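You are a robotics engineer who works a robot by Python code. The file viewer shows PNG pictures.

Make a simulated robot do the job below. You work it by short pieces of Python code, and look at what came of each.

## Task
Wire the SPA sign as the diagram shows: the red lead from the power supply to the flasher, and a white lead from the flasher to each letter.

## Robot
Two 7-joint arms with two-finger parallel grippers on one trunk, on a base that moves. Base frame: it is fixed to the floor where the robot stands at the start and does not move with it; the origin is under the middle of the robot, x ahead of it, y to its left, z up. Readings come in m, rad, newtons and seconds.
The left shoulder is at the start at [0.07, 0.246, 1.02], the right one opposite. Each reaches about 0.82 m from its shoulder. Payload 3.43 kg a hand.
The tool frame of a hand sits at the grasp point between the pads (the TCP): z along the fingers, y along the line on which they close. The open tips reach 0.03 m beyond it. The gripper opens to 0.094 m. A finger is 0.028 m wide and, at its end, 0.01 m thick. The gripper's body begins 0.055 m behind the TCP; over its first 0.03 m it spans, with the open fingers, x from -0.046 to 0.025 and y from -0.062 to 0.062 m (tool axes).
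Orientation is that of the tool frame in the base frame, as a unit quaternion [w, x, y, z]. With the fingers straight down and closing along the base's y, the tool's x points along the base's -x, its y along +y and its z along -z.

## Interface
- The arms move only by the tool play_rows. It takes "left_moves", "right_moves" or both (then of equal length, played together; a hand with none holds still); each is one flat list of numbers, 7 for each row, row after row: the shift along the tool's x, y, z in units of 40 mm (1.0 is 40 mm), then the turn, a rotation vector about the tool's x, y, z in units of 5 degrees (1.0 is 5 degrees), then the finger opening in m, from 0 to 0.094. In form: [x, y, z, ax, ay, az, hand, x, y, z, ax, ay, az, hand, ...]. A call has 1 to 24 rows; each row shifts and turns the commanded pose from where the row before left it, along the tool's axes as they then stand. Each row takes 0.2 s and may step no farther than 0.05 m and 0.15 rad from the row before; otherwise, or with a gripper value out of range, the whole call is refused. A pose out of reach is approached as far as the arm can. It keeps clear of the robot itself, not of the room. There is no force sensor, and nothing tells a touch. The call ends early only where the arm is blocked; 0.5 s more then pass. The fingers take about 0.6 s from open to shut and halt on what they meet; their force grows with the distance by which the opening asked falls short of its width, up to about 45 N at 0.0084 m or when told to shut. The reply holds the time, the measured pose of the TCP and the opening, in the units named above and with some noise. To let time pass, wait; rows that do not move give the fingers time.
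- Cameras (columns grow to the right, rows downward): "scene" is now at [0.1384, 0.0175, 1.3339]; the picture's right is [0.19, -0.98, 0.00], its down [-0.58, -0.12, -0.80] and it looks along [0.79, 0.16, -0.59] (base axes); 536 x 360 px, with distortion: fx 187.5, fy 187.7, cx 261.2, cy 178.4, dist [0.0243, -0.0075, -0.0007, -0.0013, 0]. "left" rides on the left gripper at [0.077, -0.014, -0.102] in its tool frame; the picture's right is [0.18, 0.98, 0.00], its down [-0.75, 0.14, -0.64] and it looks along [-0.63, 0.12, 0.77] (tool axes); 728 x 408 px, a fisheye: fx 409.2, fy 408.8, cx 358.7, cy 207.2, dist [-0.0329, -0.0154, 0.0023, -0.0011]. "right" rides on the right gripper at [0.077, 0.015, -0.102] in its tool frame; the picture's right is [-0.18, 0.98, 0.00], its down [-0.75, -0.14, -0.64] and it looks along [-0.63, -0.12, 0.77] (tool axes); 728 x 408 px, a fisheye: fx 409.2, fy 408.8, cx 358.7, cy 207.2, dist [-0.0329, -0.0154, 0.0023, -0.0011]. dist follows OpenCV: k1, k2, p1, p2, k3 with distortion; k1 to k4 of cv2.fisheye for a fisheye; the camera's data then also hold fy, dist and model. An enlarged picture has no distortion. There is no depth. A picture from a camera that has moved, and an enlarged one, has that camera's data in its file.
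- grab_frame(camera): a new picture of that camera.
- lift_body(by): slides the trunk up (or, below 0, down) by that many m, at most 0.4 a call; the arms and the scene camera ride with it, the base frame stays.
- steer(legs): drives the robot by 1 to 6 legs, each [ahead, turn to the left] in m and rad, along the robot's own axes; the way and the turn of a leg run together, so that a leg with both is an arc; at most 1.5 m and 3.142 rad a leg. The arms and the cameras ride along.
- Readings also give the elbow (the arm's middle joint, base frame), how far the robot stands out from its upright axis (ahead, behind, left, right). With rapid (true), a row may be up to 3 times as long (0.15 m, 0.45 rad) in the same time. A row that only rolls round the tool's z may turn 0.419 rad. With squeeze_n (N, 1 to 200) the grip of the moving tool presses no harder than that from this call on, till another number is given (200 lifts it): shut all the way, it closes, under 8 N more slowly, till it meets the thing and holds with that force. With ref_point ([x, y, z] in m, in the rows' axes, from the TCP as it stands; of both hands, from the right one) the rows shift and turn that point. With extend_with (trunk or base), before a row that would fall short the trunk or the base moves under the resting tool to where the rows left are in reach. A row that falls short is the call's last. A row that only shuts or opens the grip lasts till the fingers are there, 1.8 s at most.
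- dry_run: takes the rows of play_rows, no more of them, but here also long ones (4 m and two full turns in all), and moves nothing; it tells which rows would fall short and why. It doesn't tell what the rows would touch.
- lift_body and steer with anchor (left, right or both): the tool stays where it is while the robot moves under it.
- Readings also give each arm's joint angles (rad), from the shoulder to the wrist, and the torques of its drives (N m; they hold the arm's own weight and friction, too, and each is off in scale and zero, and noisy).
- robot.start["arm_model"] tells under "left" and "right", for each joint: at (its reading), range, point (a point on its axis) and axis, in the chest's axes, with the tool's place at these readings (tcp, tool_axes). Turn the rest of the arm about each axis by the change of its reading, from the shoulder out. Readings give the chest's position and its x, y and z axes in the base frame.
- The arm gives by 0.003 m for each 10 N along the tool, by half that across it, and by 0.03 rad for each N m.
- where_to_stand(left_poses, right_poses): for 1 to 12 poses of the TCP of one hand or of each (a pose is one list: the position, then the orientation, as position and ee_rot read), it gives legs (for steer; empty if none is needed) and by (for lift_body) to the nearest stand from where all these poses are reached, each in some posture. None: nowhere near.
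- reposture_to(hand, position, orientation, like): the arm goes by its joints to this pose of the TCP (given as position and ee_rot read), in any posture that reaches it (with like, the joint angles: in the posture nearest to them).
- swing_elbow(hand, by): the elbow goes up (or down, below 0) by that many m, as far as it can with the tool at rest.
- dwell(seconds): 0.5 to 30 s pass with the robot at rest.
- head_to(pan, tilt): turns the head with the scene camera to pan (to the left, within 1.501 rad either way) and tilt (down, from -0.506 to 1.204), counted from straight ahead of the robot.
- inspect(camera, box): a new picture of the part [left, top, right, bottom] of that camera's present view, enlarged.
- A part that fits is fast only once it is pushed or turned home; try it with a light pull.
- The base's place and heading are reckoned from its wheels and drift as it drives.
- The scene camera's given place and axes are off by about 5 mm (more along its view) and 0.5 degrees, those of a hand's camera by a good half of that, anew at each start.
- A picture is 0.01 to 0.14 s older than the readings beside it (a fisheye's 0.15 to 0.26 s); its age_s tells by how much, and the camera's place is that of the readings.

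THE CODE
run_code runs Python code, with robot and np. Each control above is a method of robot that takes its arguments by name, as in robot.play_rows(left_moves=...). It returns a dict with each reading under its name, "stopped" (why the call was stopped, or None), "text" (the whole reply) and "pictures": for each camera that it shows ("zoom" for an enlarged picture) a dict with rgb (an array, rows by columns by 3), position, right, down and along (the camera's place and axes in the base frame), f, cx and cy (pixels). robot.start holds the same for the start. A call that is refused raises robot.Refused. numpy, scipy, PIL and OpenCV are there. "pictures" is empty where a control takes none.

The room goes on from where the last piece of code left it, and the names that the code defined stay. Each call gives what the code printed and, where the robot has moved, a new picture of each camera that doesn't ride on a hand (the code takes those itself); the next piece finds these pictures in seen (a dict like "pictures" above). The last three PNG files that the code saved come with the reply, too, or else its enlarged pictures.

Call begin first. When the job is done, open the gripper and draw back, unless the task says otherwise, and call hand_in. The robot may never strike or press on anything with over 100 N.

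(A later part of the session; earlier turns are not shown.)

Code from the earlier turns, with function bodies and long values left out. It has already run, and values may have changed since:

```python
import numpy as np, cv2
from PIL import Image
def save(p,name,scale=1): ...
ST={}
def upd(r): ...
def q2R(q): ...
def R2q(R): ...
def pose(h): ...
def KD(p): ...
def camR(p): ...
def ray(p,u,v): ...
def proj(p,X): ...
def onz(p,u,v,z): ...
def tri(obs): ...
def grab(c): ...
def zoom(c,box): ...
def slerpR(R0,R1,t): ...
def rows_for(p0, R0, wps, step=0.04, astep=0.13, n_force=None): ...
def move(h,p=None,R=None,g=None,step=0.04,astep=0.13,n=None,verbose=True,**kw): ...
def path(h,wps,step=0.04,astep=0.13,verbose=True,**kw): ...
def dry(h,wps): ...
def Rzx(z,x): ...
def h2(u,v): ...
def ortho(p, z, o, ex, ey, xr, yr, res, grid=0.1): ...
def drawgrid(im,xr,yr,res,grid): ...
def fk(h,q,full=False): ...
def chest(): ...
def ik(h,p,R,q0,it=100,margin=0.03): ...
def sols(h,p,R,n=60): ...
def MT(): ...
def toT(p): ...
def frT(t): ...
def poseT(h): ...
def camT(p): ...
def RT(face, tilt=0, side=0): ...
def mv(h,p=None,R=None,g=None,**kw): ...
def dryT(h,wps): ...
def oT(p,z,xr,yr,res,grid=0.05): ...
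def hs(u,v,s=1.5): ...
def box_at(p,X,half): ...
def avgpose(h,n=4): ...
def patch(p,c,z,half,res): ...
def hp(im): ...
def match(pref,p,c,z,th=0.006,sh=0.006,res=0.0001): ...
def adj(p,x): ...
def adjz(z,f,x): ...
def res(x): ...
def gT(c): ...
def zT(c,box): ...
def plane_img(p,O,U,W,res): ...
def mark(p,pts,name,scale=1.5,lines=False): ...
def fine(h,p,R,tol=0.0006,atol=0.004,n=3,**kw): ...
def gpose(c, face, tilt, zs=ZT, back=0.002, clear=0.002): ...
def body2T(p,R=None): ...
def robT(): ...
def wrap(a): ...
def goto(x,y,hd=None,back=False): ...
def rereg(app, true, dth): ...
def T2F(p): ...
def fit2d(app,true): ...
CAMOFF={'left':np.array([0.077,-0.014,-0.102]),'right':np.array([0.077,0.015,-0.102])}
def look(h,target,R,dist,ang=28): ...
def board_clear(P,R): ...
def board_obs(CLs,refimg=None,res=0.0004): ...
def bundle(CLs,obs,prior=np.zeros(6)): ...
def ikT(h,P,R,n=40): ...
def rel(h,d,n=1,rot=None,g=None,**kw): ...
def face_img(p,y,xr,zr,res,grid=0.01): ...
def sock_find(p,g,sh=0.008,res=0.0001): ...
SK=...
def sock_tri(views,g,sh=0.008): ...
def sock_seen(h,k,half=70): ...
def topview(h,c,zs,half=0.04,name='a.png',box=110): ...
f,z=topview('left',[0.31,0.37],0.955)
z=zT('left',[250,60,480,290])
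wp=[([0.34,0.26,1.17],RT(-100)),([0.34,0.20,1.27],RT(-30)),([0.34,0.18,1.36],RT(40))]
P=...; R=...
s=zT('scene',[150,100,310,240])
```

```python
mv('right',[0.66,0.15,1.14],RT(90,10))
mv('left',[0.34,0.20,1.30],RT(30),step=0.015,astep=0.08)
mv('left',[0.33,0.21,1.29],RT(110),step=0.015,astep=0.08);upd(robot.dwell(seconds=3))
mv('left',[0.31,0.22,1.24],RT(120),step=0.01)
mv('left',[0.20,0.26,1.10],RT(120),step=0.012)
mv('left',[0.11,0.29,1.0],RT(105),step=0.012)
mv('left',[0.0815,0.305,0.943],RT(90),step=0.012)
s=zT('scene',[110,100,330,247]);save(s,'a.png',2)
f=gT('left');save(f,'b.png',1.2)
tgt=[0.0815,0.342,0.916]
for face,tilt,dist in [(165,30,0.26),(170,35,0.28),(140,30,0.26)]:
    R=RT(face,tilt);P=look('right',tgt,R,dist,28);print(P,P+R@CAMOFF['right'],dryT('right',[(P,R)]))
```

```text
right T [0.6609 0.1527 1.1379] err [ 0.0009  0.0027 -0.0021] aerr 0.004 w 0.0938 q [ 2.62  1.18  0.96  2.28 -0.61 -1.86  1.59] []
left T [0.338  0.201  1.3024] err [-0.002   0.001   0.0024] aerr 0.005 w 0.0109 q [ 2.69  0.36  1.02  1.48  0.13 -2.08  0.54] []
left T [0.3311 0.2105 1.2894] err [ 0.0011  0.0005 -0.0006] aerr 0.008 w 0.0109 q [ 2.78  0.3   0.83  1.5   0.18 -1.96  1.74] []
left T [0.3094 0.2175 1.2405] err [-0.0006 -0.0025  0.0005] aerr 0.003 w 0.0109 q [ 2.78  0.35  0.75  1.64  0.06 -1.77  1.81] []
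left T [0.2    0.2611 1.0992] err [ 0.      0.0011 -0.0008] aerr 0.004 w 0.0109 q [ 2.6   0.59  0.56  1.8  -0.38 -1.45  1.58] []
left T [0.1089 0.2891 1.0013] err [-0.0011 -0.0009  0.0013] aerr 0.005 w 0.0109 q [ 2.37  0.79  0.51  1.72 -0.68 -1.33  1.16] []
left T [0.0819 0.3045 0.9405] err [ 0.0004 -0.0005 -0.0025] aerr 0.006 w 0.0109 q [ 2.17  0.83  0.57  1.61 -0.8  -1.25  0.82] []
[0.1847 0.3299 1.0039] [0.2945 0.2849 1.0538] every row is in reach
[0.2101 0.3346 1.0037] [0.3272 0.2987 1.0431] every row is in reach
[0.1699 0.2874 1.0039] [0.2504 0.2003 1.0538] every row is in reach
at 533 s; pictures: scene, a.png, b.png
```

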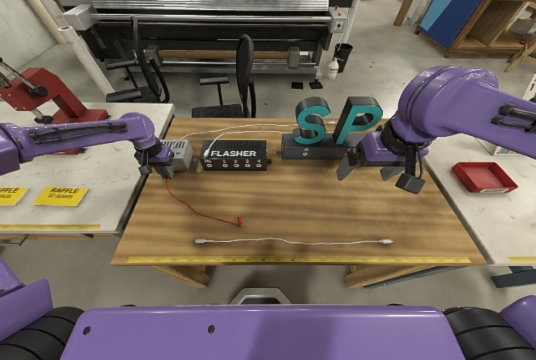

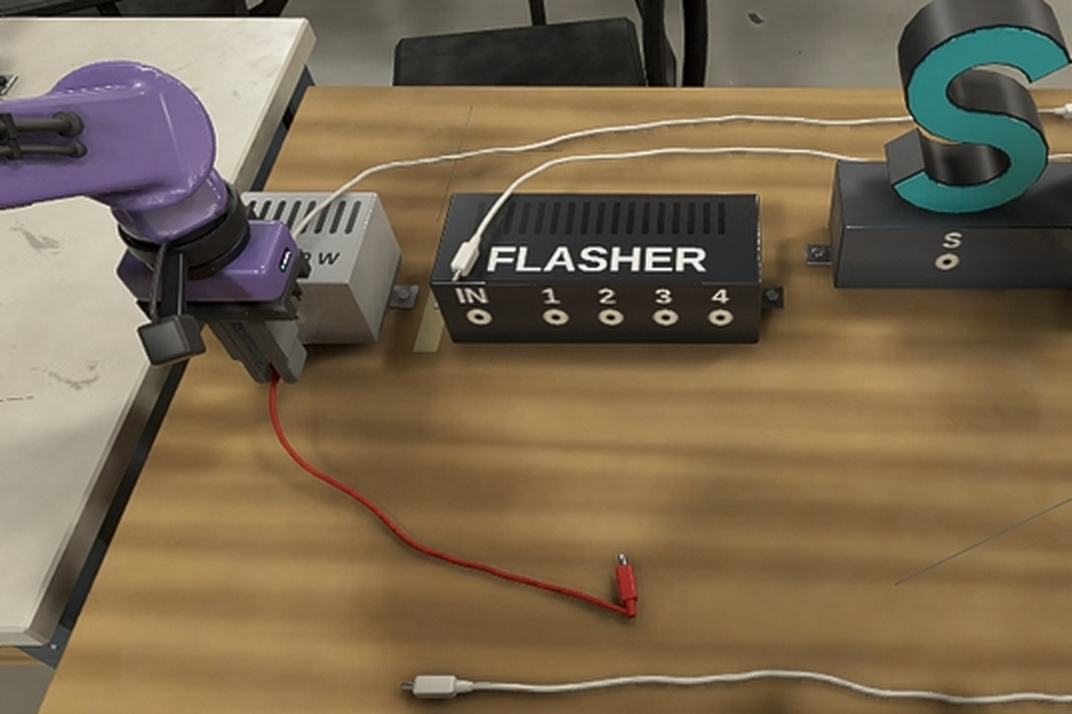

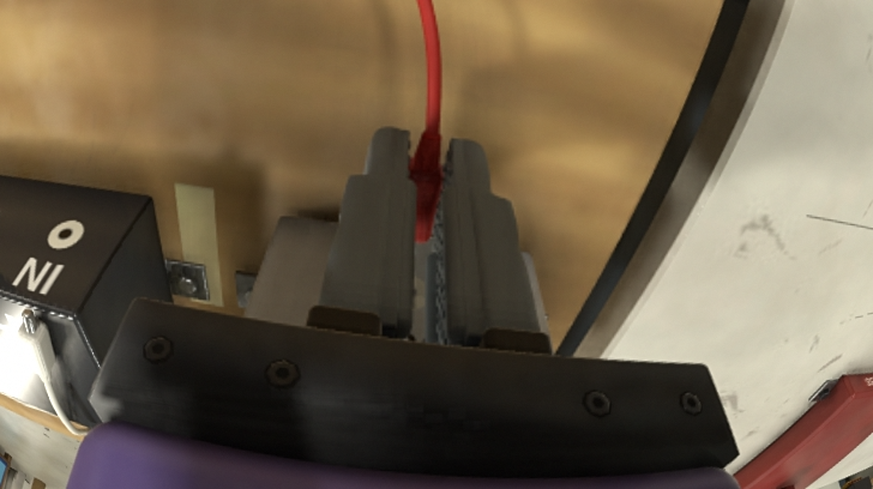

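```python
def observe(h,tgt,face,tilt=30,dist=0.30,ang=28,**kw):
    R=RT(face,tilt);P=look(h,tgt,R,dist,ang);mv(h,P,R,g=0.094,**kw);upd(robot.dwell(seconds=0.5))
def shot(h,tgt,half=45):
    f=gT(h);return zT(h,box_at(f,tgt,half))
mv('right',[0.40,0.22,1.10],RT(130,25))
observe('right',[0.0815,0.338,0.916],135);o1=shot('right',[0.0815,0.335,0.916],50)
observe('right',[0.0815,0.338,0.916],168);o2=shot('right',[0.0815,0.335,0.916],50)
Image.fromarray(np.hstack([o1['rgb'],o2['rgb']])).save('a.png');print(o1['f'],o2['f'],o2['rgb'].shape)
```

```text
right T [0.3978 0.2215 1.1025] err [-0.0022  0.0015  0.0025] aerr 0.004 w 0.0938 q [ 2.14  0.46  1.29  1.96 -1.07 -1.24  1.13] []
right T [0.1884 0.2515 1.0267] err [-0.0004 -0.0005  0.0016] aerr 0.001 w 0.0938 q [ 1.88 -0.23  1.28  1.27 -1.24 -1.08  1.07] []
right T [0.2187 0.3252 1.0247] err [ 0.0003  0.0009 -0.0004] aerr 0.006 w 0.0938 q [ 1.61 -0.17  1.52  0.9  -0.99 -1.24 -0.  ] []
2715.7 2715.7 (728, 728, 3)
at 540 s; pictures: scene, a.png
```

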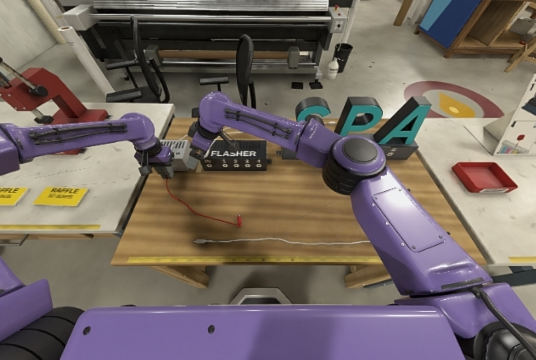

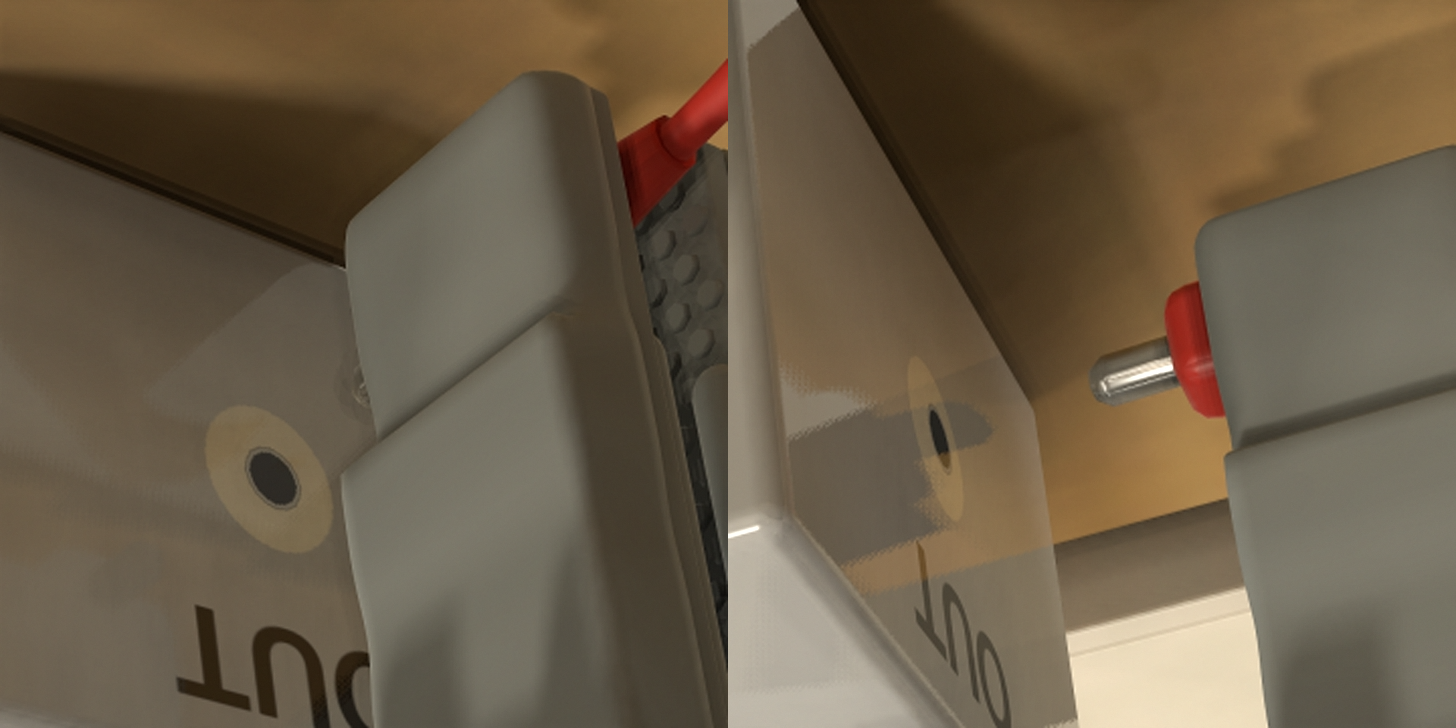

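```python
def side_img(z,k,yr=(-0.03,0.006),zr=(-0.014,0.014),res=0.00006):
    # picture on the upright plane through the socket's axis, origin at the socket as found in this same picture
    X,mx=sock_find(z,SK[k],sh=0.012)
    im=plane_img(z,X+[0,yr[0],zr[1]],[0,yr[1]-yr[0],0],[0,0,zr[0]-zr[1]],res)
    ov=im.copy()
    for y in np.arange(np.ceil(yr[0]*1000/2)*2,yr[1]*1000,2):
        u=int(round((y/1000-yr[0])/res));cv2.line(ov,(u,0),(u,im.shape[0]),(0,255,255),1)
    for zz in np.arange(np.ceil(zr[0]*1000/2)*2,zr[1]*1000,2):
        v=int(round((zr[1]-zz/1000)/res));cv2.line(ov,(0,v),(im.shape[1],v),(0,255,255),1)
    im=cv2.addWeighted(im,0.85,ov,0.15,0)
    u0=int(round(-yr[0]/res));v0=int(round(zr[1]/res))
    for u in range(0,im.shape[1],12): cv2.line(im,(u,v0),(u+3,v0),(0,255,0),1)
    cv2.circle(im,(u0,v0),2,(0,255,0),-1)
    for y in range(int(yr[0]*1000)+2,int(yr[1]*1000),4): cv2.putText(im,str(y),(int((y/1000-yr[0])/res)-8,12),0,0.4,(255,255,0),1)
    for zz in range(-12,13,4): cv2.putText(im,str(zz),(2,int((zr[1]-zz/1000)/res)+4),0,0.4,(255,255,0),1)
    d=z['position']-X
    return im,dict(mx=round(mx,2),kz=d[2]/d[0],ky=d[1]/d[0],X=X,u0=u0,v0=v0,res=res,z=z,yr=yr,zr=zr)
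def two_views(h,k,face,order=('hi','lo'),dist=(0.35,0.30),name='a.png'):
    out={};tgt=np.array(SK[k])+[0,-0.01,0]
    for w in order:
        if w=='hi': observe(h,tgt,face,17,dist[0],30,verbose=False)
        else: observe(h,tgt,face,58,dist[1],17,verbose=False)
        out[w]=side_img(shot(h,tgt,38),k);print(w,{a:np.round(b,3) for a,b in out[w][1].items() if a in('mx','kz','ky','X','u0','v0')})
    Image.fromarray(np.hstack([out['hi'][0],out['lo'][0]])).save(name);return out
for tilt,dist,ang in [(17,0.35,30),(58,0.30,17)]:
    R=RT(168,tilt);P=look('right',SK['OUT']+[0,-0.01,0],R,dist,ang);print(P,P+R@CAMOFF['right'],dryT('right',[(P,R)]))
im,inf=side_img(o2,'OUT');Image.fromarray(im).save('b.png');print(inf['X'],inf['kz'],inf['ky'],inf['mx'])
```

```text
[0.2338 0.3245 1.0797] [0.3319 0.2883 1.1547] every row is in reach
[0.2435 0.3224 1.0049] [0.3649 0.2813 0.9936] every row is in reach
[0.0807 0.3515 0.9171] 0.6378254432453068 -0.26425647470645147 0.92
at 540 s; pictures: scene, b.png
```

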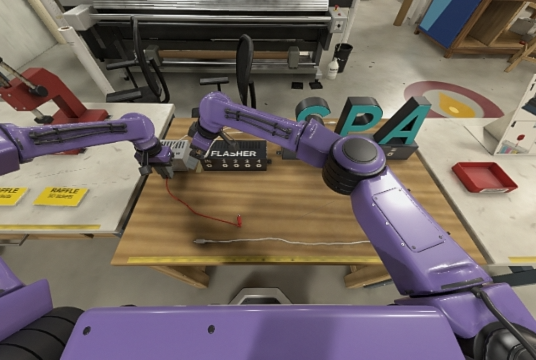

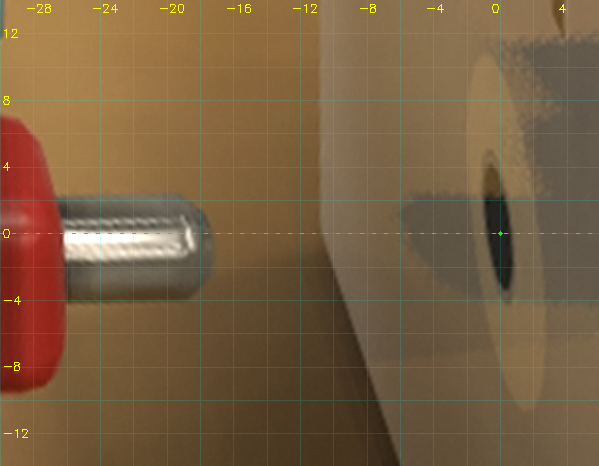

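```python
rel('left',[0,0.012,0.0013],n=4)
tv=two_views('right','OUT',168)
```

```text
hi {'mx': np.float64(0.37), 'kz': np.float64(0.924), 'ky': np.float64(-0.254), 'X': array([0.071, 0.352, 0.917]), 'u0': np.int64(500), 'v0': np.int64(233)}
lo {'mx': np.float64(0.87), 'kz': np.float64(0.277), 'ky': np.float64(-0.247), 'X': array([0.08 , 0.352, 0.916]), 'u0': np.int64(500), 'v0': np.int64(233)}
at 545 s; pictures: scene, a.png
```

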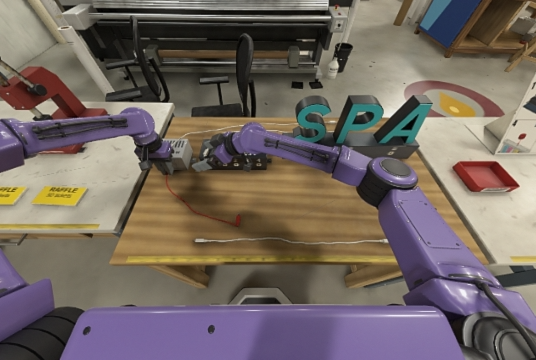

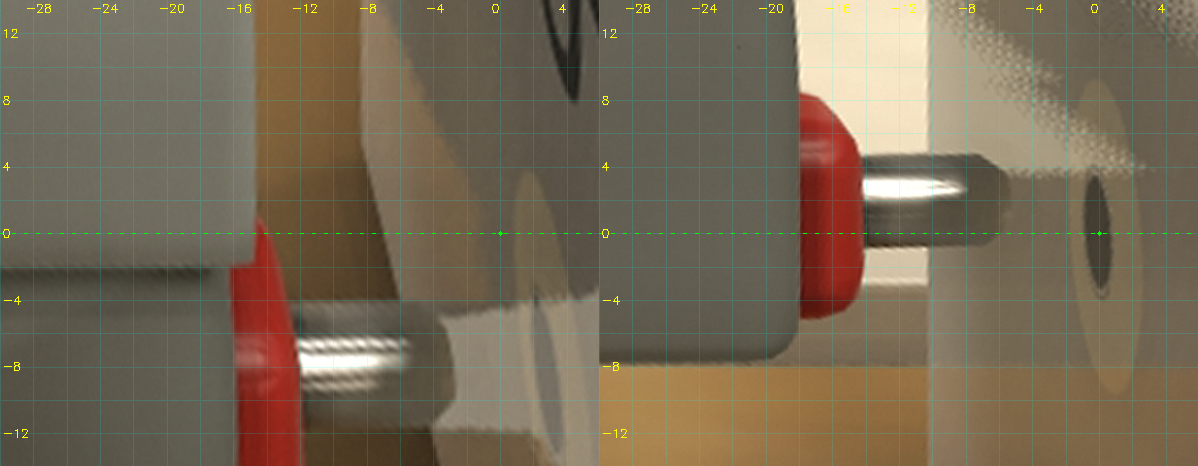

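```python
def side_img(z,k,yr=(-0.022,0.006),zr=(-0.011,0.011),res=0.00005):
    X=np.array(SK[k],float)
    im=plane_img(z,X+[0,yr[0],zr[1]],[0,yr[1]-yr[0],0],[0,0,zr[0]-zr[1]],res)
    im=np.clip(255*(im/255.)**0.75,0,255).astype(np.uint8)
    ov=im.copy()
    for y in np.arange(np.ceil(yr[0]*1000/2)*2,yr[1]*1000,2):
        u=int(round((y/1000-yr[0])/res));cv2.line(ov,(u,0),(u,im.shape[0]),(0,255,255),1)
    for zz in np.arange(np.ceil(zr[0]*1000/2)*2,zr[1]*1000,2):
        v=int(round((zr[1]-zz/1000)/res));cv2.line(ov,(0,v),(im.shape[1],v),(0,255,255),1)
    im=cv2.addWeighted(im,0.87,ov,0.13,0)
    for y in range(int(round(yr[0]*1000))+2,int(yr[1]*1000),4): cv2.putText(im,str(y),(int((y/1000-yr[0])/res)-8,12),0,0.4,(255,255,0),1)
    for zz in range(-8,9,4): cv2.putText(im,str(zz),(2,int((zr[1]-zz/1000)/res)+4),0,0.4,(255,255,0),1)
    d=z['position']-X
    return im,dict(kz=d[2]/d[0],ky=d[1]/d[0],z=z)
def two_views(h,k,face,order=('hi','lo'),dist=(0.35,0.30),name='a.png',skip_first=False):
    out={};tgt=np.array(SK[k])+[0,-0.01,0]
    for i,w in enumerate(order):
        if not(i==0 and skip_first):
            if w=='hi': observe(h,tgt,face,17,dist[0],30,verbose=False)
            else: observe(h,tgt,face,58,dist[1],17,verbose=False)
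        out[w]=side_img(shot(h,tgt,38),k);print(w,{a:round(float(b),3) for a,b in out[w][1].items() if a in('kz','ky')})
    Image.fromarray(np.hstack([out['hi'][0],out['lo'][0]])).save(name);return out
def solve(tv,hi,lo):
    # hi, lo: pixel row of pin axis minus pixel row of hole centre (20 px = 1 mm); returns pin offset dx,dz in mm
    a,b=tv['hi'][1]['kz'],tv['lo'][1]['kz'];eh,el=-hi/20,-lo/20
    dx=(el-eh)/(a-b);return np.array([dx,el+b*dx])
p0=poseT('left')[0];p=rel('left',[-0.0024,0.002,-0.0026],n=3);print((p-p0)*1000)
tv=two_views('right','OUT',168,order=('lo','hi'),skip_first=True)
```

```text
[-2.1187  3.2743 -1.5   ]
lo {'kz': 0.28, 'ky': -0.249}
hi {'kz': 0.964, 'ky': -0.251}
at 548 s; pictures: scene, a.png
```

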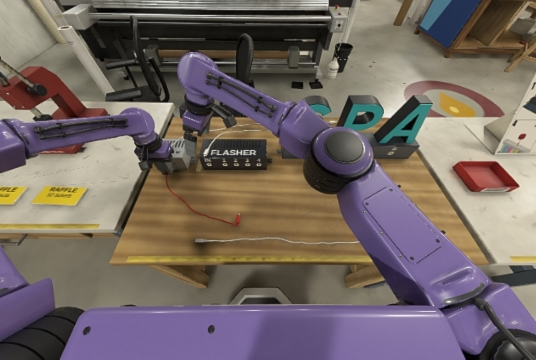

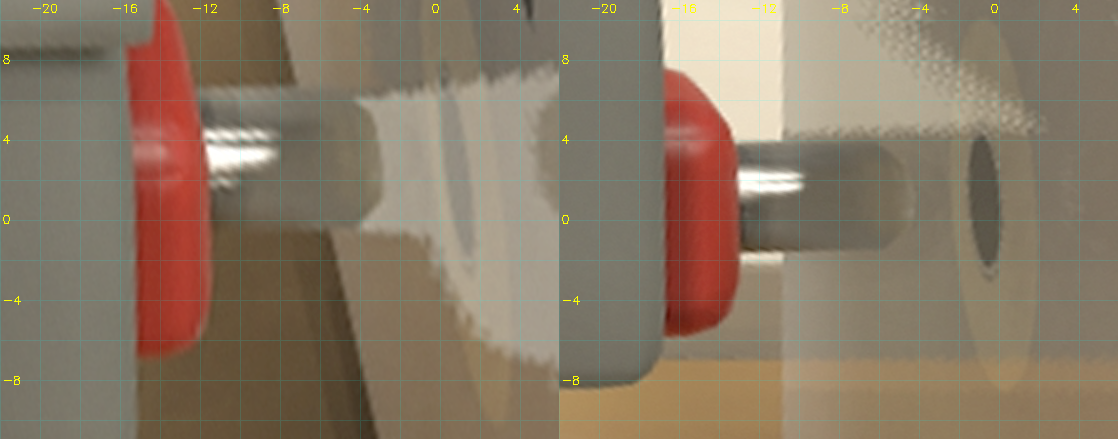

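```python
def force(h,tau0):
    q=ST[h+'_joint angles'];p,R,pts,axs=fk(h,q,True);J=np.cross(axs,p-pts)
    F=np.linalg.lstsq(J,np.array(ST[h+'_joint torques'])-tau0,rcond=None)[0]
    return MT().T@chest()[1]@F
def push(h,steps,obs,k,name='a.png'):
    tau0=np.array(ST[h+'_joint torques']);p0=poseT(h)[0];cum=np.zeros(3);ims=[]
    for d in steps:
        d=np.array(d)/1000;p=rel(h,d,n=2);cum+=d
        print('cmd',(cum*1000).round(1),'moved',((p-p0)*1000).round(1),'F',force(h,tau0).round(1),'w',ST[h+'_gripper_width'])
        ims.append(side_img(shot(obs,np.array(SK[k])+[0,-0.01,0],38),k)[0])
    while len(ims)>1 and len(ims)%2: ims.append(ims[0]*0)
    Image.fromarray(ims[0] if len(ims)==1 else np.vstack([np.hstack(ims[i:i+2]) for i in range(0,len(ims),2)])).save(name)
observe('right',SK['OUT']+[0,-0.01,0],172,58,0.30,17,verbose=False)
push('left',[(0.7,3.5,0),(0,3,0)],'right','OUT')
```

```text
cmd [0.7 3.5 0. ] moved [ 1.4  2.4 -0.2] F [-0.3  1.6 -1.4] w 0.0109
cmd [0.7 6.5 0. ] moved [-1.4  3.3 -1.4] F [ 1.4  1.8 -0.4] w 0.0109
at 552 s; pictures: scene, a.png
```

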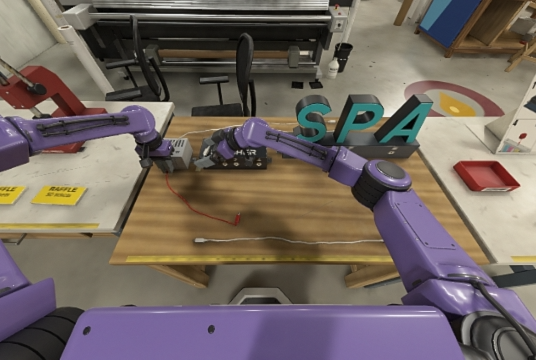

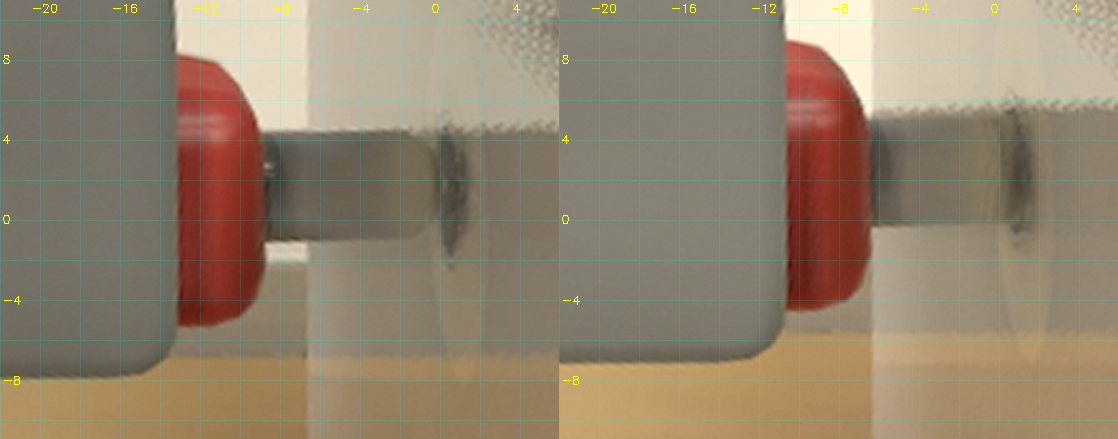

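```python
push('left',[(0,2.5,0),(0,2.5,0),(0,2,0),(0,1.5,0)],'right','OUT')
```

```text
cmd [0.  2.5 0. ] moved [ 1.8  2.5 -0.1] F [ 0.8  3.1 -1.6] w 0.0109
cmd [0. 5. 0.] moved [2.6 3.6 0.6] F [-0.2  6.6 -1.7] w 0.0109
cmd [0. 7. 0.] moved [ 1.   4.9 -0.2] F [-1.  10.5 -2.8] w 0.0109
cmd [0.  8.5 0. ] moved [ 1.1  5.4 -0.1] F [-1.2 11.6 -2.2] w 0.0109
at 555 s; pictures: scene, a.png
```

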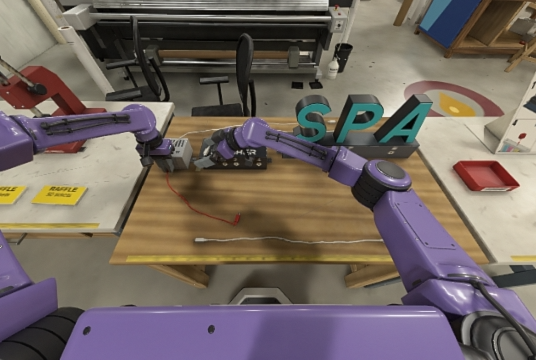

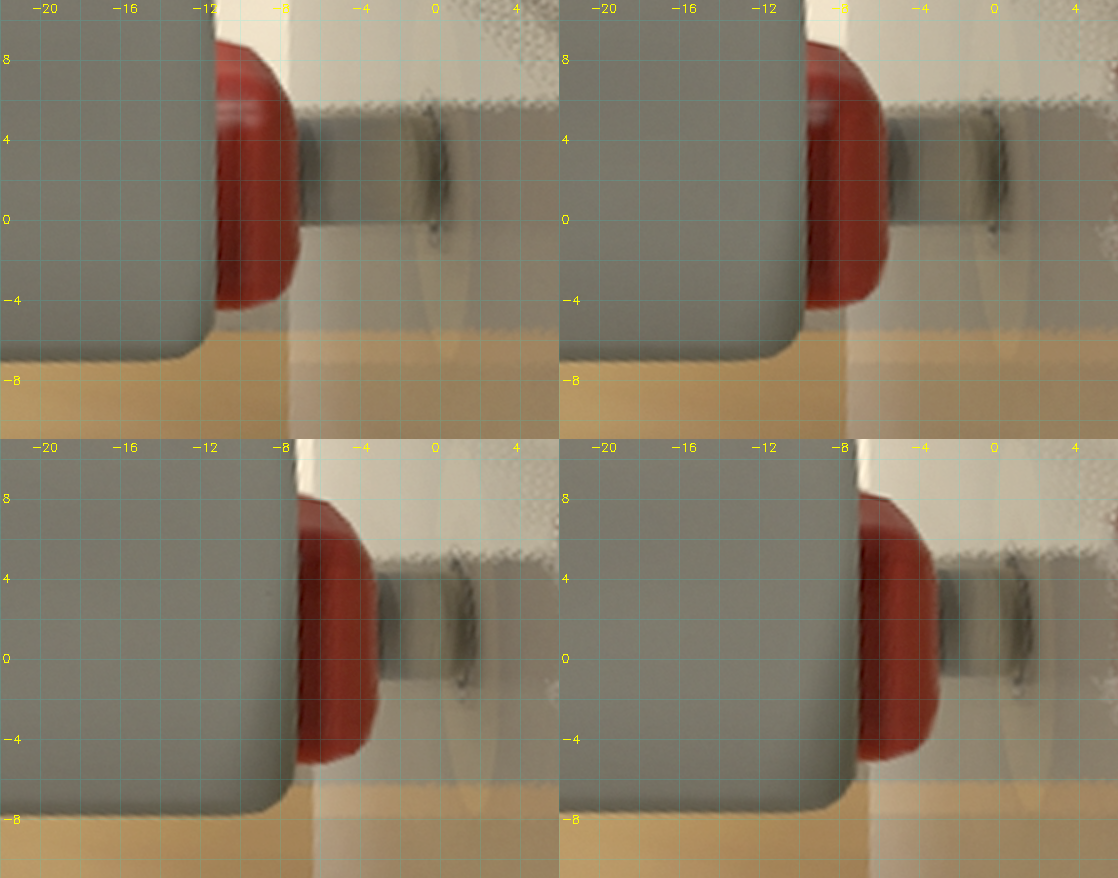

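```python
push('left',[(0,2,0),(0,2,0)],'right','OUT');print(poseT('left'))
```

```text
cmd [0. 2. 0.] moved [1.8 2.8 0.9] F [ 0.2 -2.2  0.4] w 0.0109
cmd [0. 4. 0.] moved [1.8 3.1 1. ] F [-0.6  1.1  0.4] w 0.0109
(array([0.0812, 0.3315, 0.941 ]), array([[ 0.0033, -1.    , -0.0056],
       [-1.    , -0.0032, -0.0046],
       [ 0.0045,  0.0056, -1.    ]]))
at 556 s; pictures: scene, a.png
```

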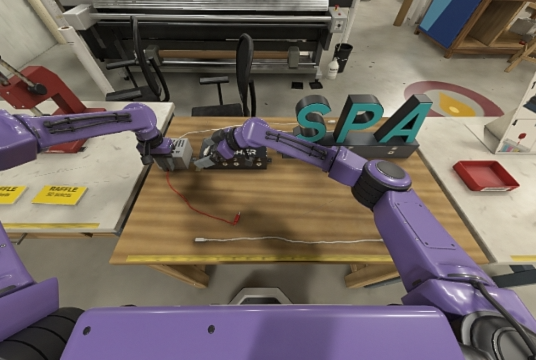

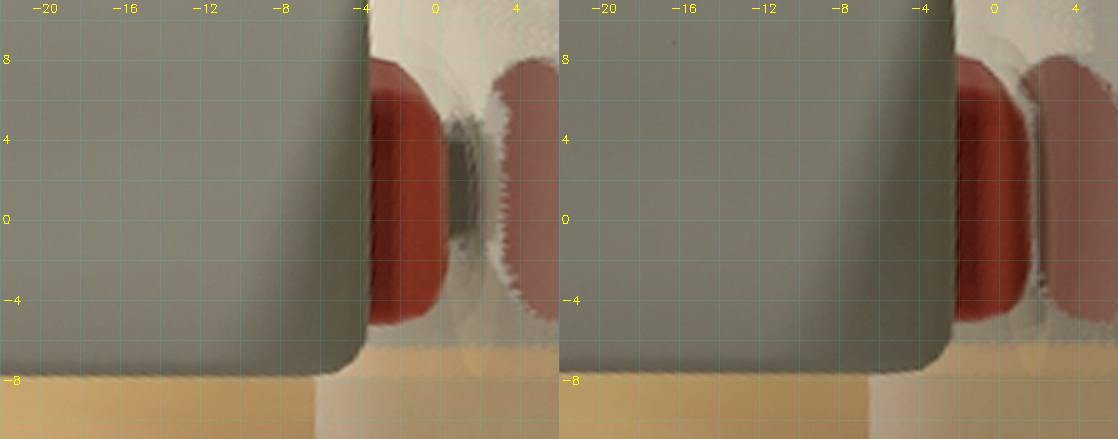

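```python
push('left',[(0,1.5,0),(0,1.5,0)],'right','OUT');print(poseT('left')[0])
```

```text
cmd [0.  1.5 0. ] moved [0.  0.2 0.1] F [ 0.1  5.9 -1.7] w 0.0109
cmd [0. 3. 0.] moved [-0.1  0.3  0.1] F [-0.3  8.9 -2.1] w 0.0109
[0.0812 0.3318 0.9411]
at 558 s; pictures: scene, a.png
```

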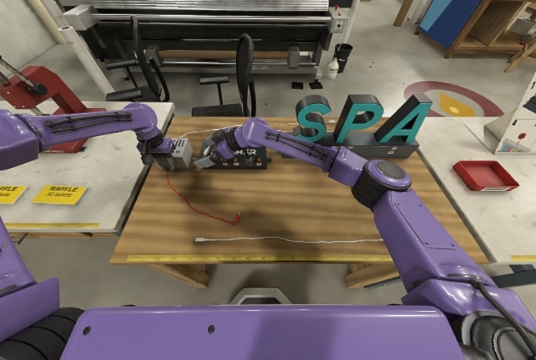

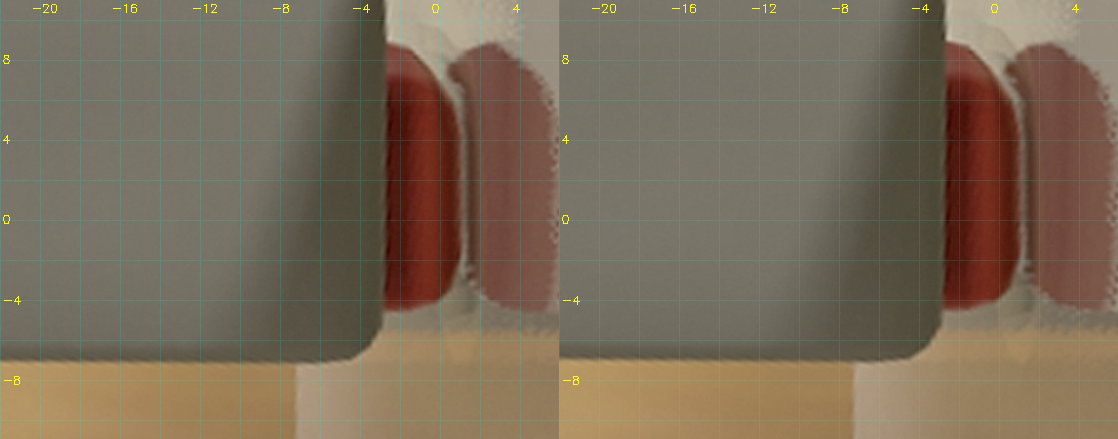

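```python
push('left',[(0,-6,0),(0,-2,0),(0,-1.2,0),(0,-1,0)],'right','OUT');print(poseT('left')[0])
```

```text
cmd [ 0. -6.  0.] moved [ 0.  -0.1 -0.1] F [  0.8 -15.4   4.7] w 0.0109
cmd [ 0. -8.  0.] moved [ 0.1 -0.3 -0.3] F [  2.7 -23.8   5.8] w 0.0109
cmd [ 0.  -9.2  0. ] moved [ 0.2 -0.5 -0.4] F [  2.1 -24.9   4.9] w 0.0109
cmd [  0.  -10.2   0. ] moved [ 0.  -0.6 -0.5] F [  2.5 -31.6   7.1] w 0.0109
[0.0812 0.3311 0.9406]
at 560 s; pictures: scene, a.png
```

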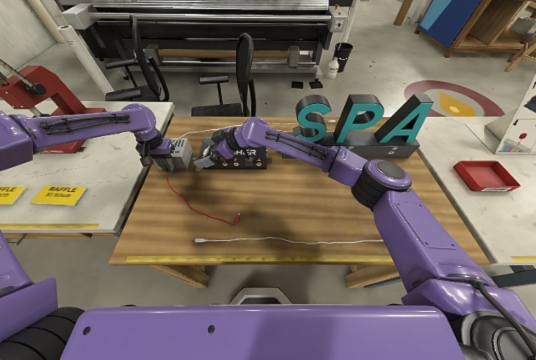

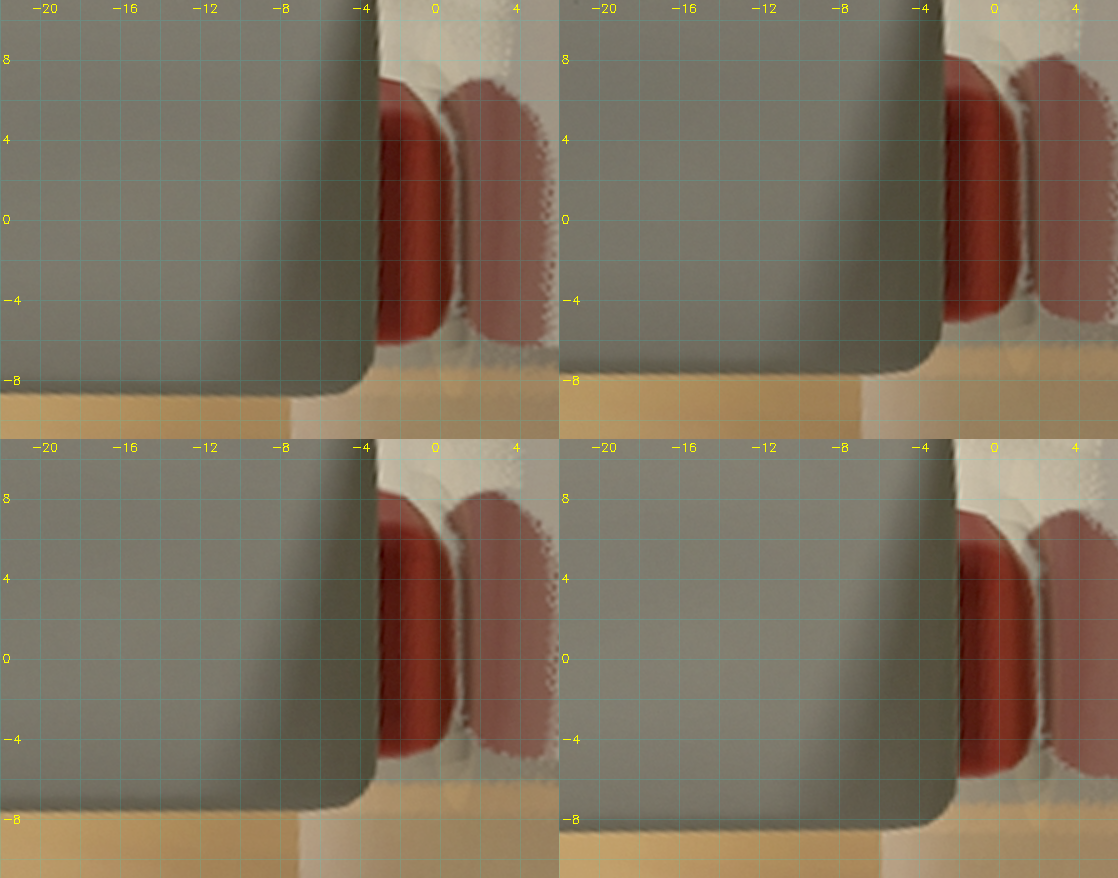

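```python
rel('left',[0,0.0028,0])
rel('left',[0,0,0],g=0.03)
rel('left',[0,-0.003,0.07],n=5)
z=shot('right',SK['OUT']+[0,-0.02,0],70);Image.fromarray(z['rgb'][::-1,::-1]).resize((500,500)).save('b.png')
mv('right',[0.50,0.22,1.08],RT(150,30),verbose=False)
mv('right',[0.62,0.17,1.12],RT(100,15),verbose=False)
s=zT('scene',[130,120,330,253]);X=onz(s,*proj(s,[[0.34,0.15,0.886]])[0],0.886)
Image.fromarray(oT(s,0.886,[0.0,0.5],[0.03,0.38],0.0007,0.05)).save('a.png')
```

```text
at 568 s; pictures: scene, b.png, a.png
```

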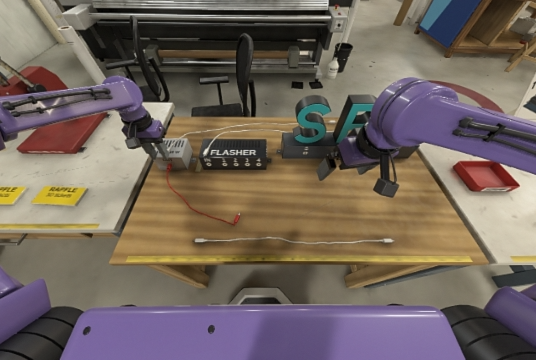

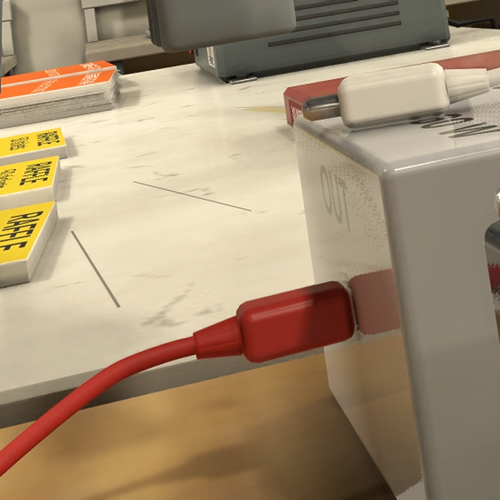

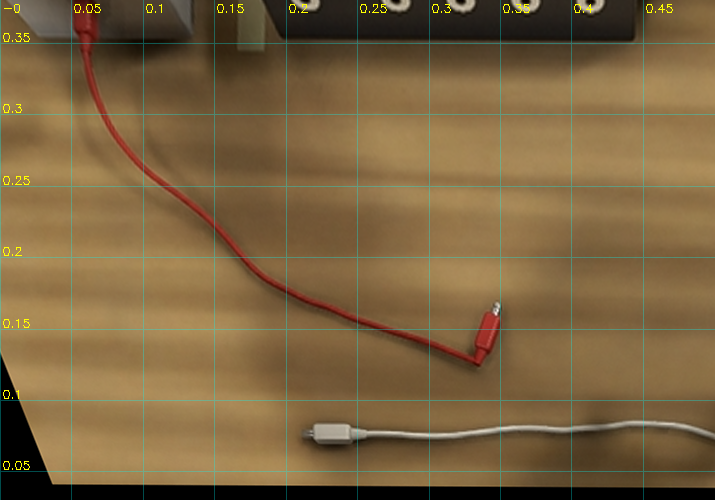

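```python
mv('left',[0.2,0.22,1.05],RT(80),verbose=False)
mv('left',[0.335,0.125,0.975],RT(72),g=0.035);upd(robot.dwell(seconds=0.5))
f,z=topview('left',[0.342,0.147],0.881,half=0.04)
```

```text
left T [0.3354 0.1261 0.9787] err [0.0004 0.0011 0.0037] aerr 0.006 w 0.0348 q [ 2.37  0.43  0.8   2.23 -0.82 -1.06  1.33] []
at 572 s; pictures: scene, a.png
```

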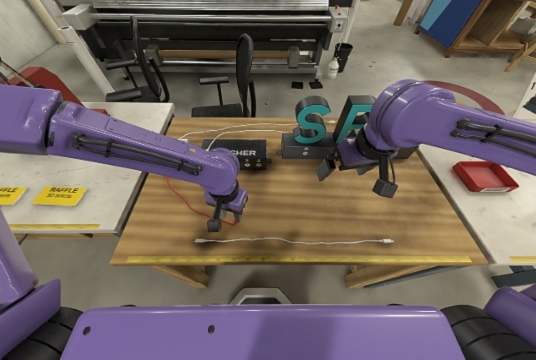

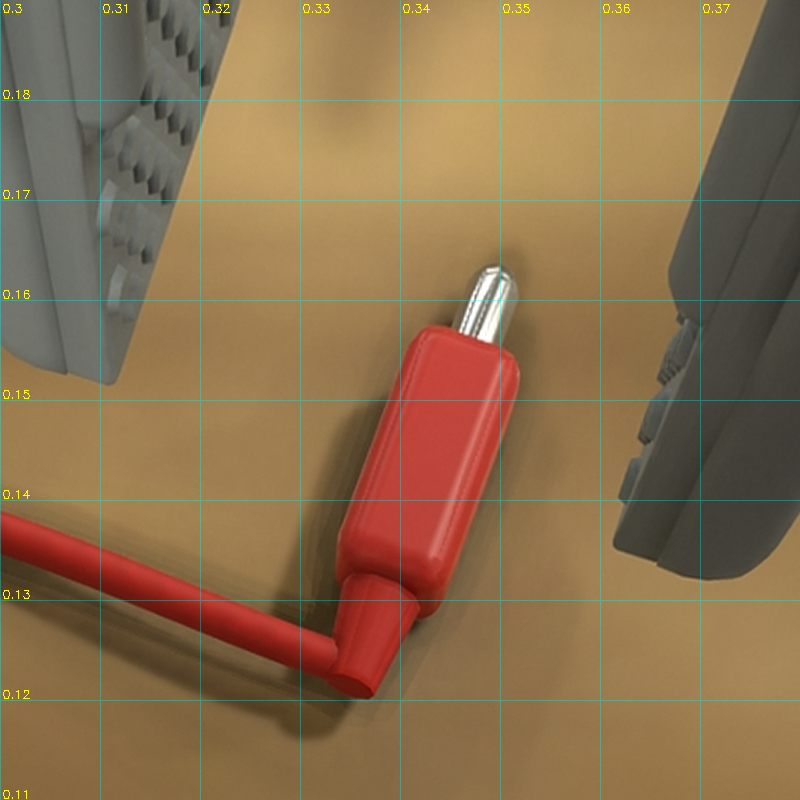

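```python
ZT=0.881
def pick(h,tip,rear,zs=0.881,tilt=0,back=0.004,g=0.032,face_off=0):
    tip=np.array(tip);d=tip-np.array(rear);face=np.degrees(np.arctan2(d[1],d[0]));d/=np.linalg.norm(d);c=tip-0.0225*d
    P,R=gpose(c,face,tilt,zs=zs,back=back)
    mv(h,P+[0,0,0.018],R,g=g,step=0.02,verbose=False);mv(h,P,R,n=3)
    mv(h,g=0.0,squeeze_n=200,verbose=False);p,Rr=poseT(h)
    w=ST[h+'_gripper_width'];t=Rr.T@(np.array([*tip,zs+0.006])-p);t[1]=0
    print('width',w,'tip in tool',t,'face',face);assert 0.008<w<0.0135
    TIP[h]=t;return face
TIP={}
def at_tip(h,X,R,**kw): return mv(h,np.array(X)-R@TIP[h],R,**kw)
pick('left',[0.350,0.1637],[0.335,0.1215],back=0.003)
p,R=poseT('left');mv('left',p+[0,0,0.04],R,step=0.02,verbose=False)
at_tip('left',SK['IN']+[0.02,-0.07,0.005],RT(85),step=0.02)
at_tip('left',SK['IN']+[0,-0.02,0],RT(90),step=0.02)
at_tip('left',SK['IN']+[0,-0.006,0],RT(90),n=4)
mv('right',[0.48,0.25,1.10],RT(140,20),verbose=False)
tv=two_views('right','IN',168)
```

```text
left T [0.3406 0.1408 0.9125] err [-0.0009  0.0011 -0.0005] aerr 0.006 w 0.0317 q [ 2.2   0.34  0.74  2.14 -1.01 -0.95  1.34] []
width 0.0106 tip in tool [-0.0259  0.      0.0254] face 70.43223141871059
left T [0.2429 0.2561 0.9454] err [-0.0003  0.0004 -0.0013] aerr 0.007 w 0.0106 q [ 2.2   0.57  0.66  1.85 -0.81 -1.14  1.12] []
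left T [0.2252 0.3058 0.9407] err [-0.0003  0.0002 -0.001 ] aerr 0.009 w 0.0106 q [ 2.13  0.51  0.66  1.64 -0.72 -1.18  1.07] []
left T [0.2259 0.3195 0.9428] err [ 0.0004 -0.0001  0.0011] aerr 0.004 w 0.0106 q [ 2.1   0.51  0.7   1.57 -0.7  -1.21  1.04] []
hi {'kz': 0.968, 'ky': -0.258}
lo {'kz': 0.285, 'ky': -0.248}
at 587 s; pictures: scene, a.png
```

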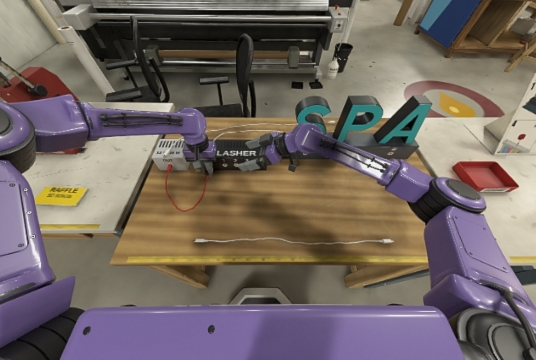

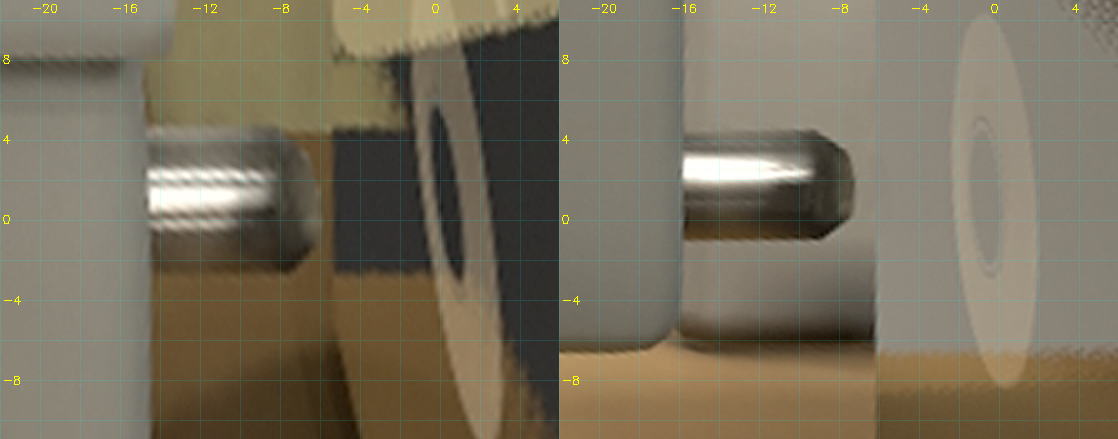

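```python
rel('left',[-0.0013,0.004,-0.001],n=3)
tv=two_views('right','IN',168,order=('lo','hi'),skip_first=True)
```

```text
lo {'kz': 0.285, 'ky': -0.248}
hi {'kz': 0.982, 'ky': -0.26}
at 590 s; pictures: scene, a.png
```

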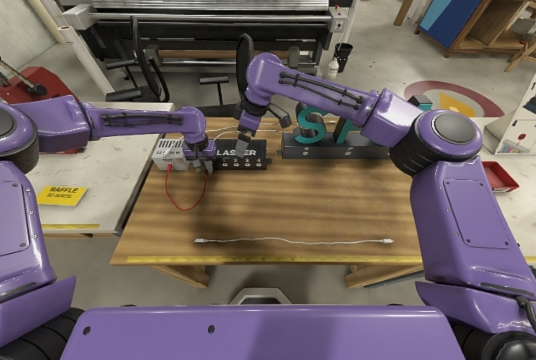

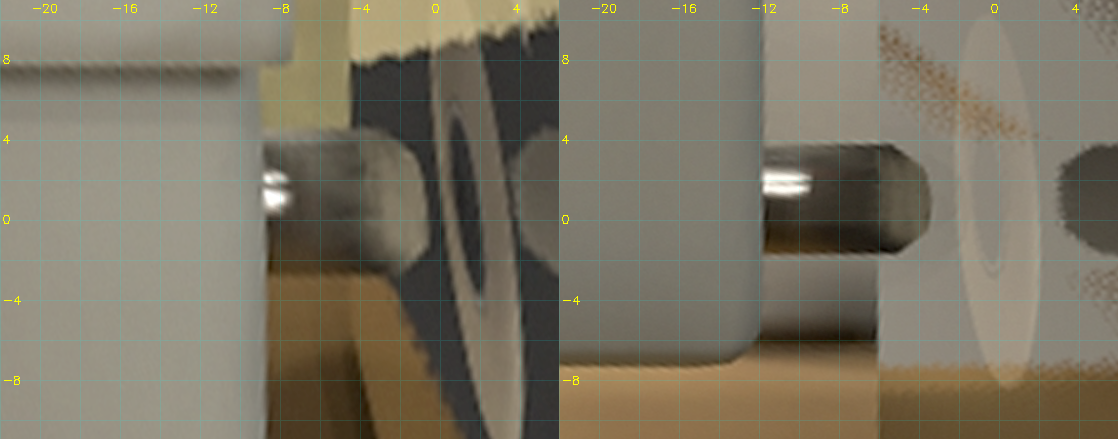

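```python
def insert(h,obs,k,gap,name='a.png',extra=8.0):
    tau0=np.array(ST[h+'_joint torques']);p0=poseT(h)[0];cum=0;ims=[];total=gap+9.5+extra
    steps=[gap+1.5,2.5,3,3]
    while sum(steps)<total-0.3: steps.append(min(2.5,total-sum(steps)))
    for i,d in enumerate(steps):
        p=rel(h,[0,d/1000,0],n=2);cum+=d;F=force(h,tau0);mvd=(p-p0)*1000
        print('cmd %.1f'%cum,'moved',mvd.round(1),'F',F.round(1))
        bad=(cum>gap+6 and mvd[1]<gap+1.0 and F[1]>12) or F[1]>32
        if i in(1,len(steps)-1) or bad: ims.append(side_img(shot(obs,np.array(SK[k])+[0,-0.01,0],38),k)[0])
        if bad: print('NOT ENTERING / high load');break
    Image.fromarray(np.hstack(ims)).save(name)
    INS.update(h=h,tau0=tau0,p0=p0,cum=cum,gap=gap)
INS={}
observe('right',SK['IN']+[0,-0.01,0],175,58,0.30,17,verbose=False)
insert('left','right','IN',2.7)
```

```text
cmd 4.2 moved [1.1 1.8 0.6] F [ 1.2  4.2 -1.8]
cmd 6.7 moved [0.8 3.2 0.4] F [ 1.6  6.2 -2.7]
cmd 9.7 moved [ 1.1  5.5 -0.4] F [ 0.5  7.5 -2.1]
cmd 12.7 moved [1.5 7.  0.1] F [ 1.7 19.2 -4.5]
cmd 15.2 moved [ 0.7 10.9  0.9] F [ 1.6 14.9 -3.8]
cmd 17.7 moved [ 0.3 10.7  0.6] F [ 1.2 20.7 -4.6]
cmd 20.2 moved [ 0.3 10.7  0.6] F [ 2.  25.5 -5.4]
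at 597 s; pictures: scene, a.png
```

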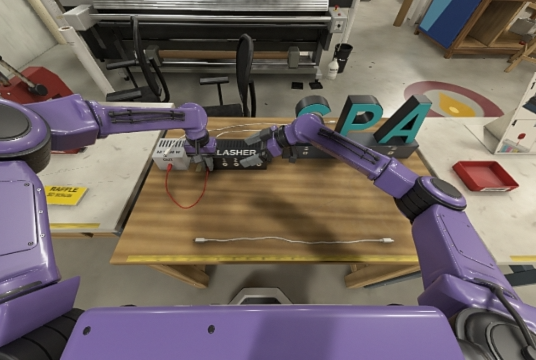

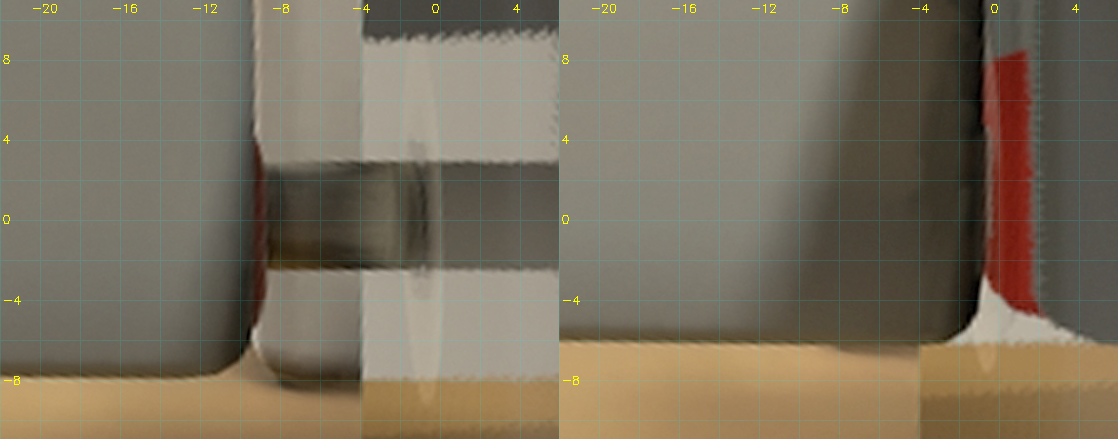

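```python
def finish(h,obs,k,name='a.png',back=(0,-0.003,0.07)):
    over=INS['cum']-INS['gap']-9.5;y0=poseT(h)[0][1]
    rel(h,[0,-(over-1.5)/1000,0],n=3);F=force(h,INS['tau0']);c=over-1.5;print('eased',F.round(1))
    for i in range(5):
        if F[1]<-4.5: break
        p=rel(h,[0,-0.001,0]);c+=1;F=force(h,INS['tau0']);print('pull',F.round(1),'dy',round((p[1]-y0)*1000,1))
    rel(h,[0,0.002,0]);print('neutral',force(h,INS['tau0']).round(1))
    rel(h,[0,0,0],g=0.028);rel(h,back,n=5)
    z=shot(obs,np.array(SK[k])+[0,-0.015,0],45)
    Image.fromarray(side_img(z,k,yr=(-0.046,0.01),zr=(-0.014,0.014),res=0.00008)[0]).save(name)
finish('left','right','IN')
```

```text
eased [-0.2  5.1 -0.1]
pull [-1.1 -3.   1. ] dy -0.4
pull [-0.8 -4.   0.5] dy -0.4
pull [-1.1 -7.5  1.2] dy -0.5
neutral [ 0.5 -2.2 -1.2]
at 602 s; pictures: scene, a.png
```

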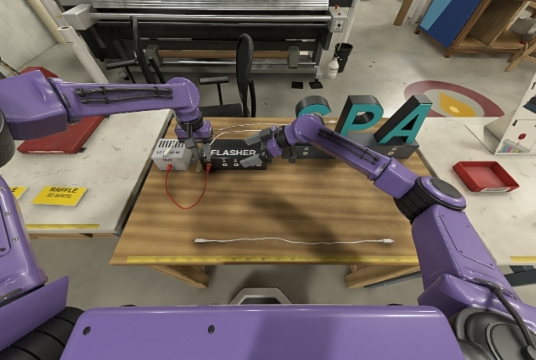

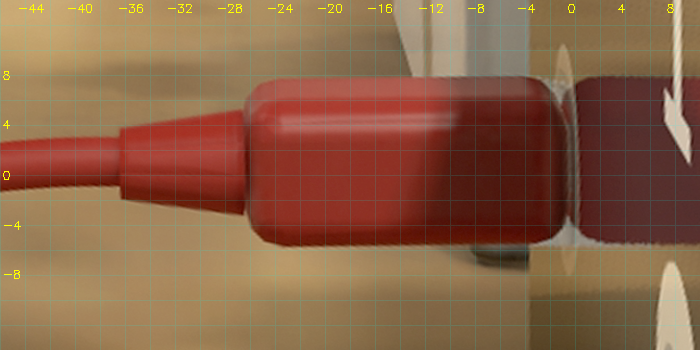

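```python
mv('left',[0.12,0.25,1.10],RT(70,10),g=0.094,verbose=False)
mv('right',[0.45,0.20,1.06],RT(170,20),verbose=False)
print(dryT('right',[([0.26,0.077,0.975],RT(180)),([0.24,0.077,0.913],RT(180))]))
mv('right',[0.26,0.077,0.975],RT(180),g=0.035);upd(robot.dwell(seconds=0.5))
def topview(h,c,zs,half=0.04,name='a.png',box=110):
    f=gT(h);z=zT(h,box_at(f,[c[0],c[1],zs+0.006],box))
    xr=[round(c[0]-half,2),round(c[0]+half,2)];yr=[round(c[1]-half,2),round(c[1]+half,2)]
    Image.fromarray(oT(z,zs+0.006,xr,yr,(xr[1]-xr[0])/560,0.01)).save(name);TOP.update(xr=xr,yr=yr,res=(xr[1]-xr[0])/560);print(TOP);return f,z
TOP={}
def px(u,v): return np.array([TOP['xr'][0]+u*TOP['res'],TOP['yr'][1]-v*TOP['res']])
f,z=topview('right',[0.237,0.077],0.881)
```

```text
every row is in reach
right T [0.2599 0.0764 0.9739] err [-0.0001 -0.0006 -0.0011] aerr 0.004 w 0.0346 q [ 1.8  -0.19  1.37  1.63 -0.89 -1.57  0.66] []
{'xr': [0.2, 0.28], 'yr': [0.04, 0.12], 'res': 0.0001428571428571429}
at 609 s; pictures: scene, a.png
```

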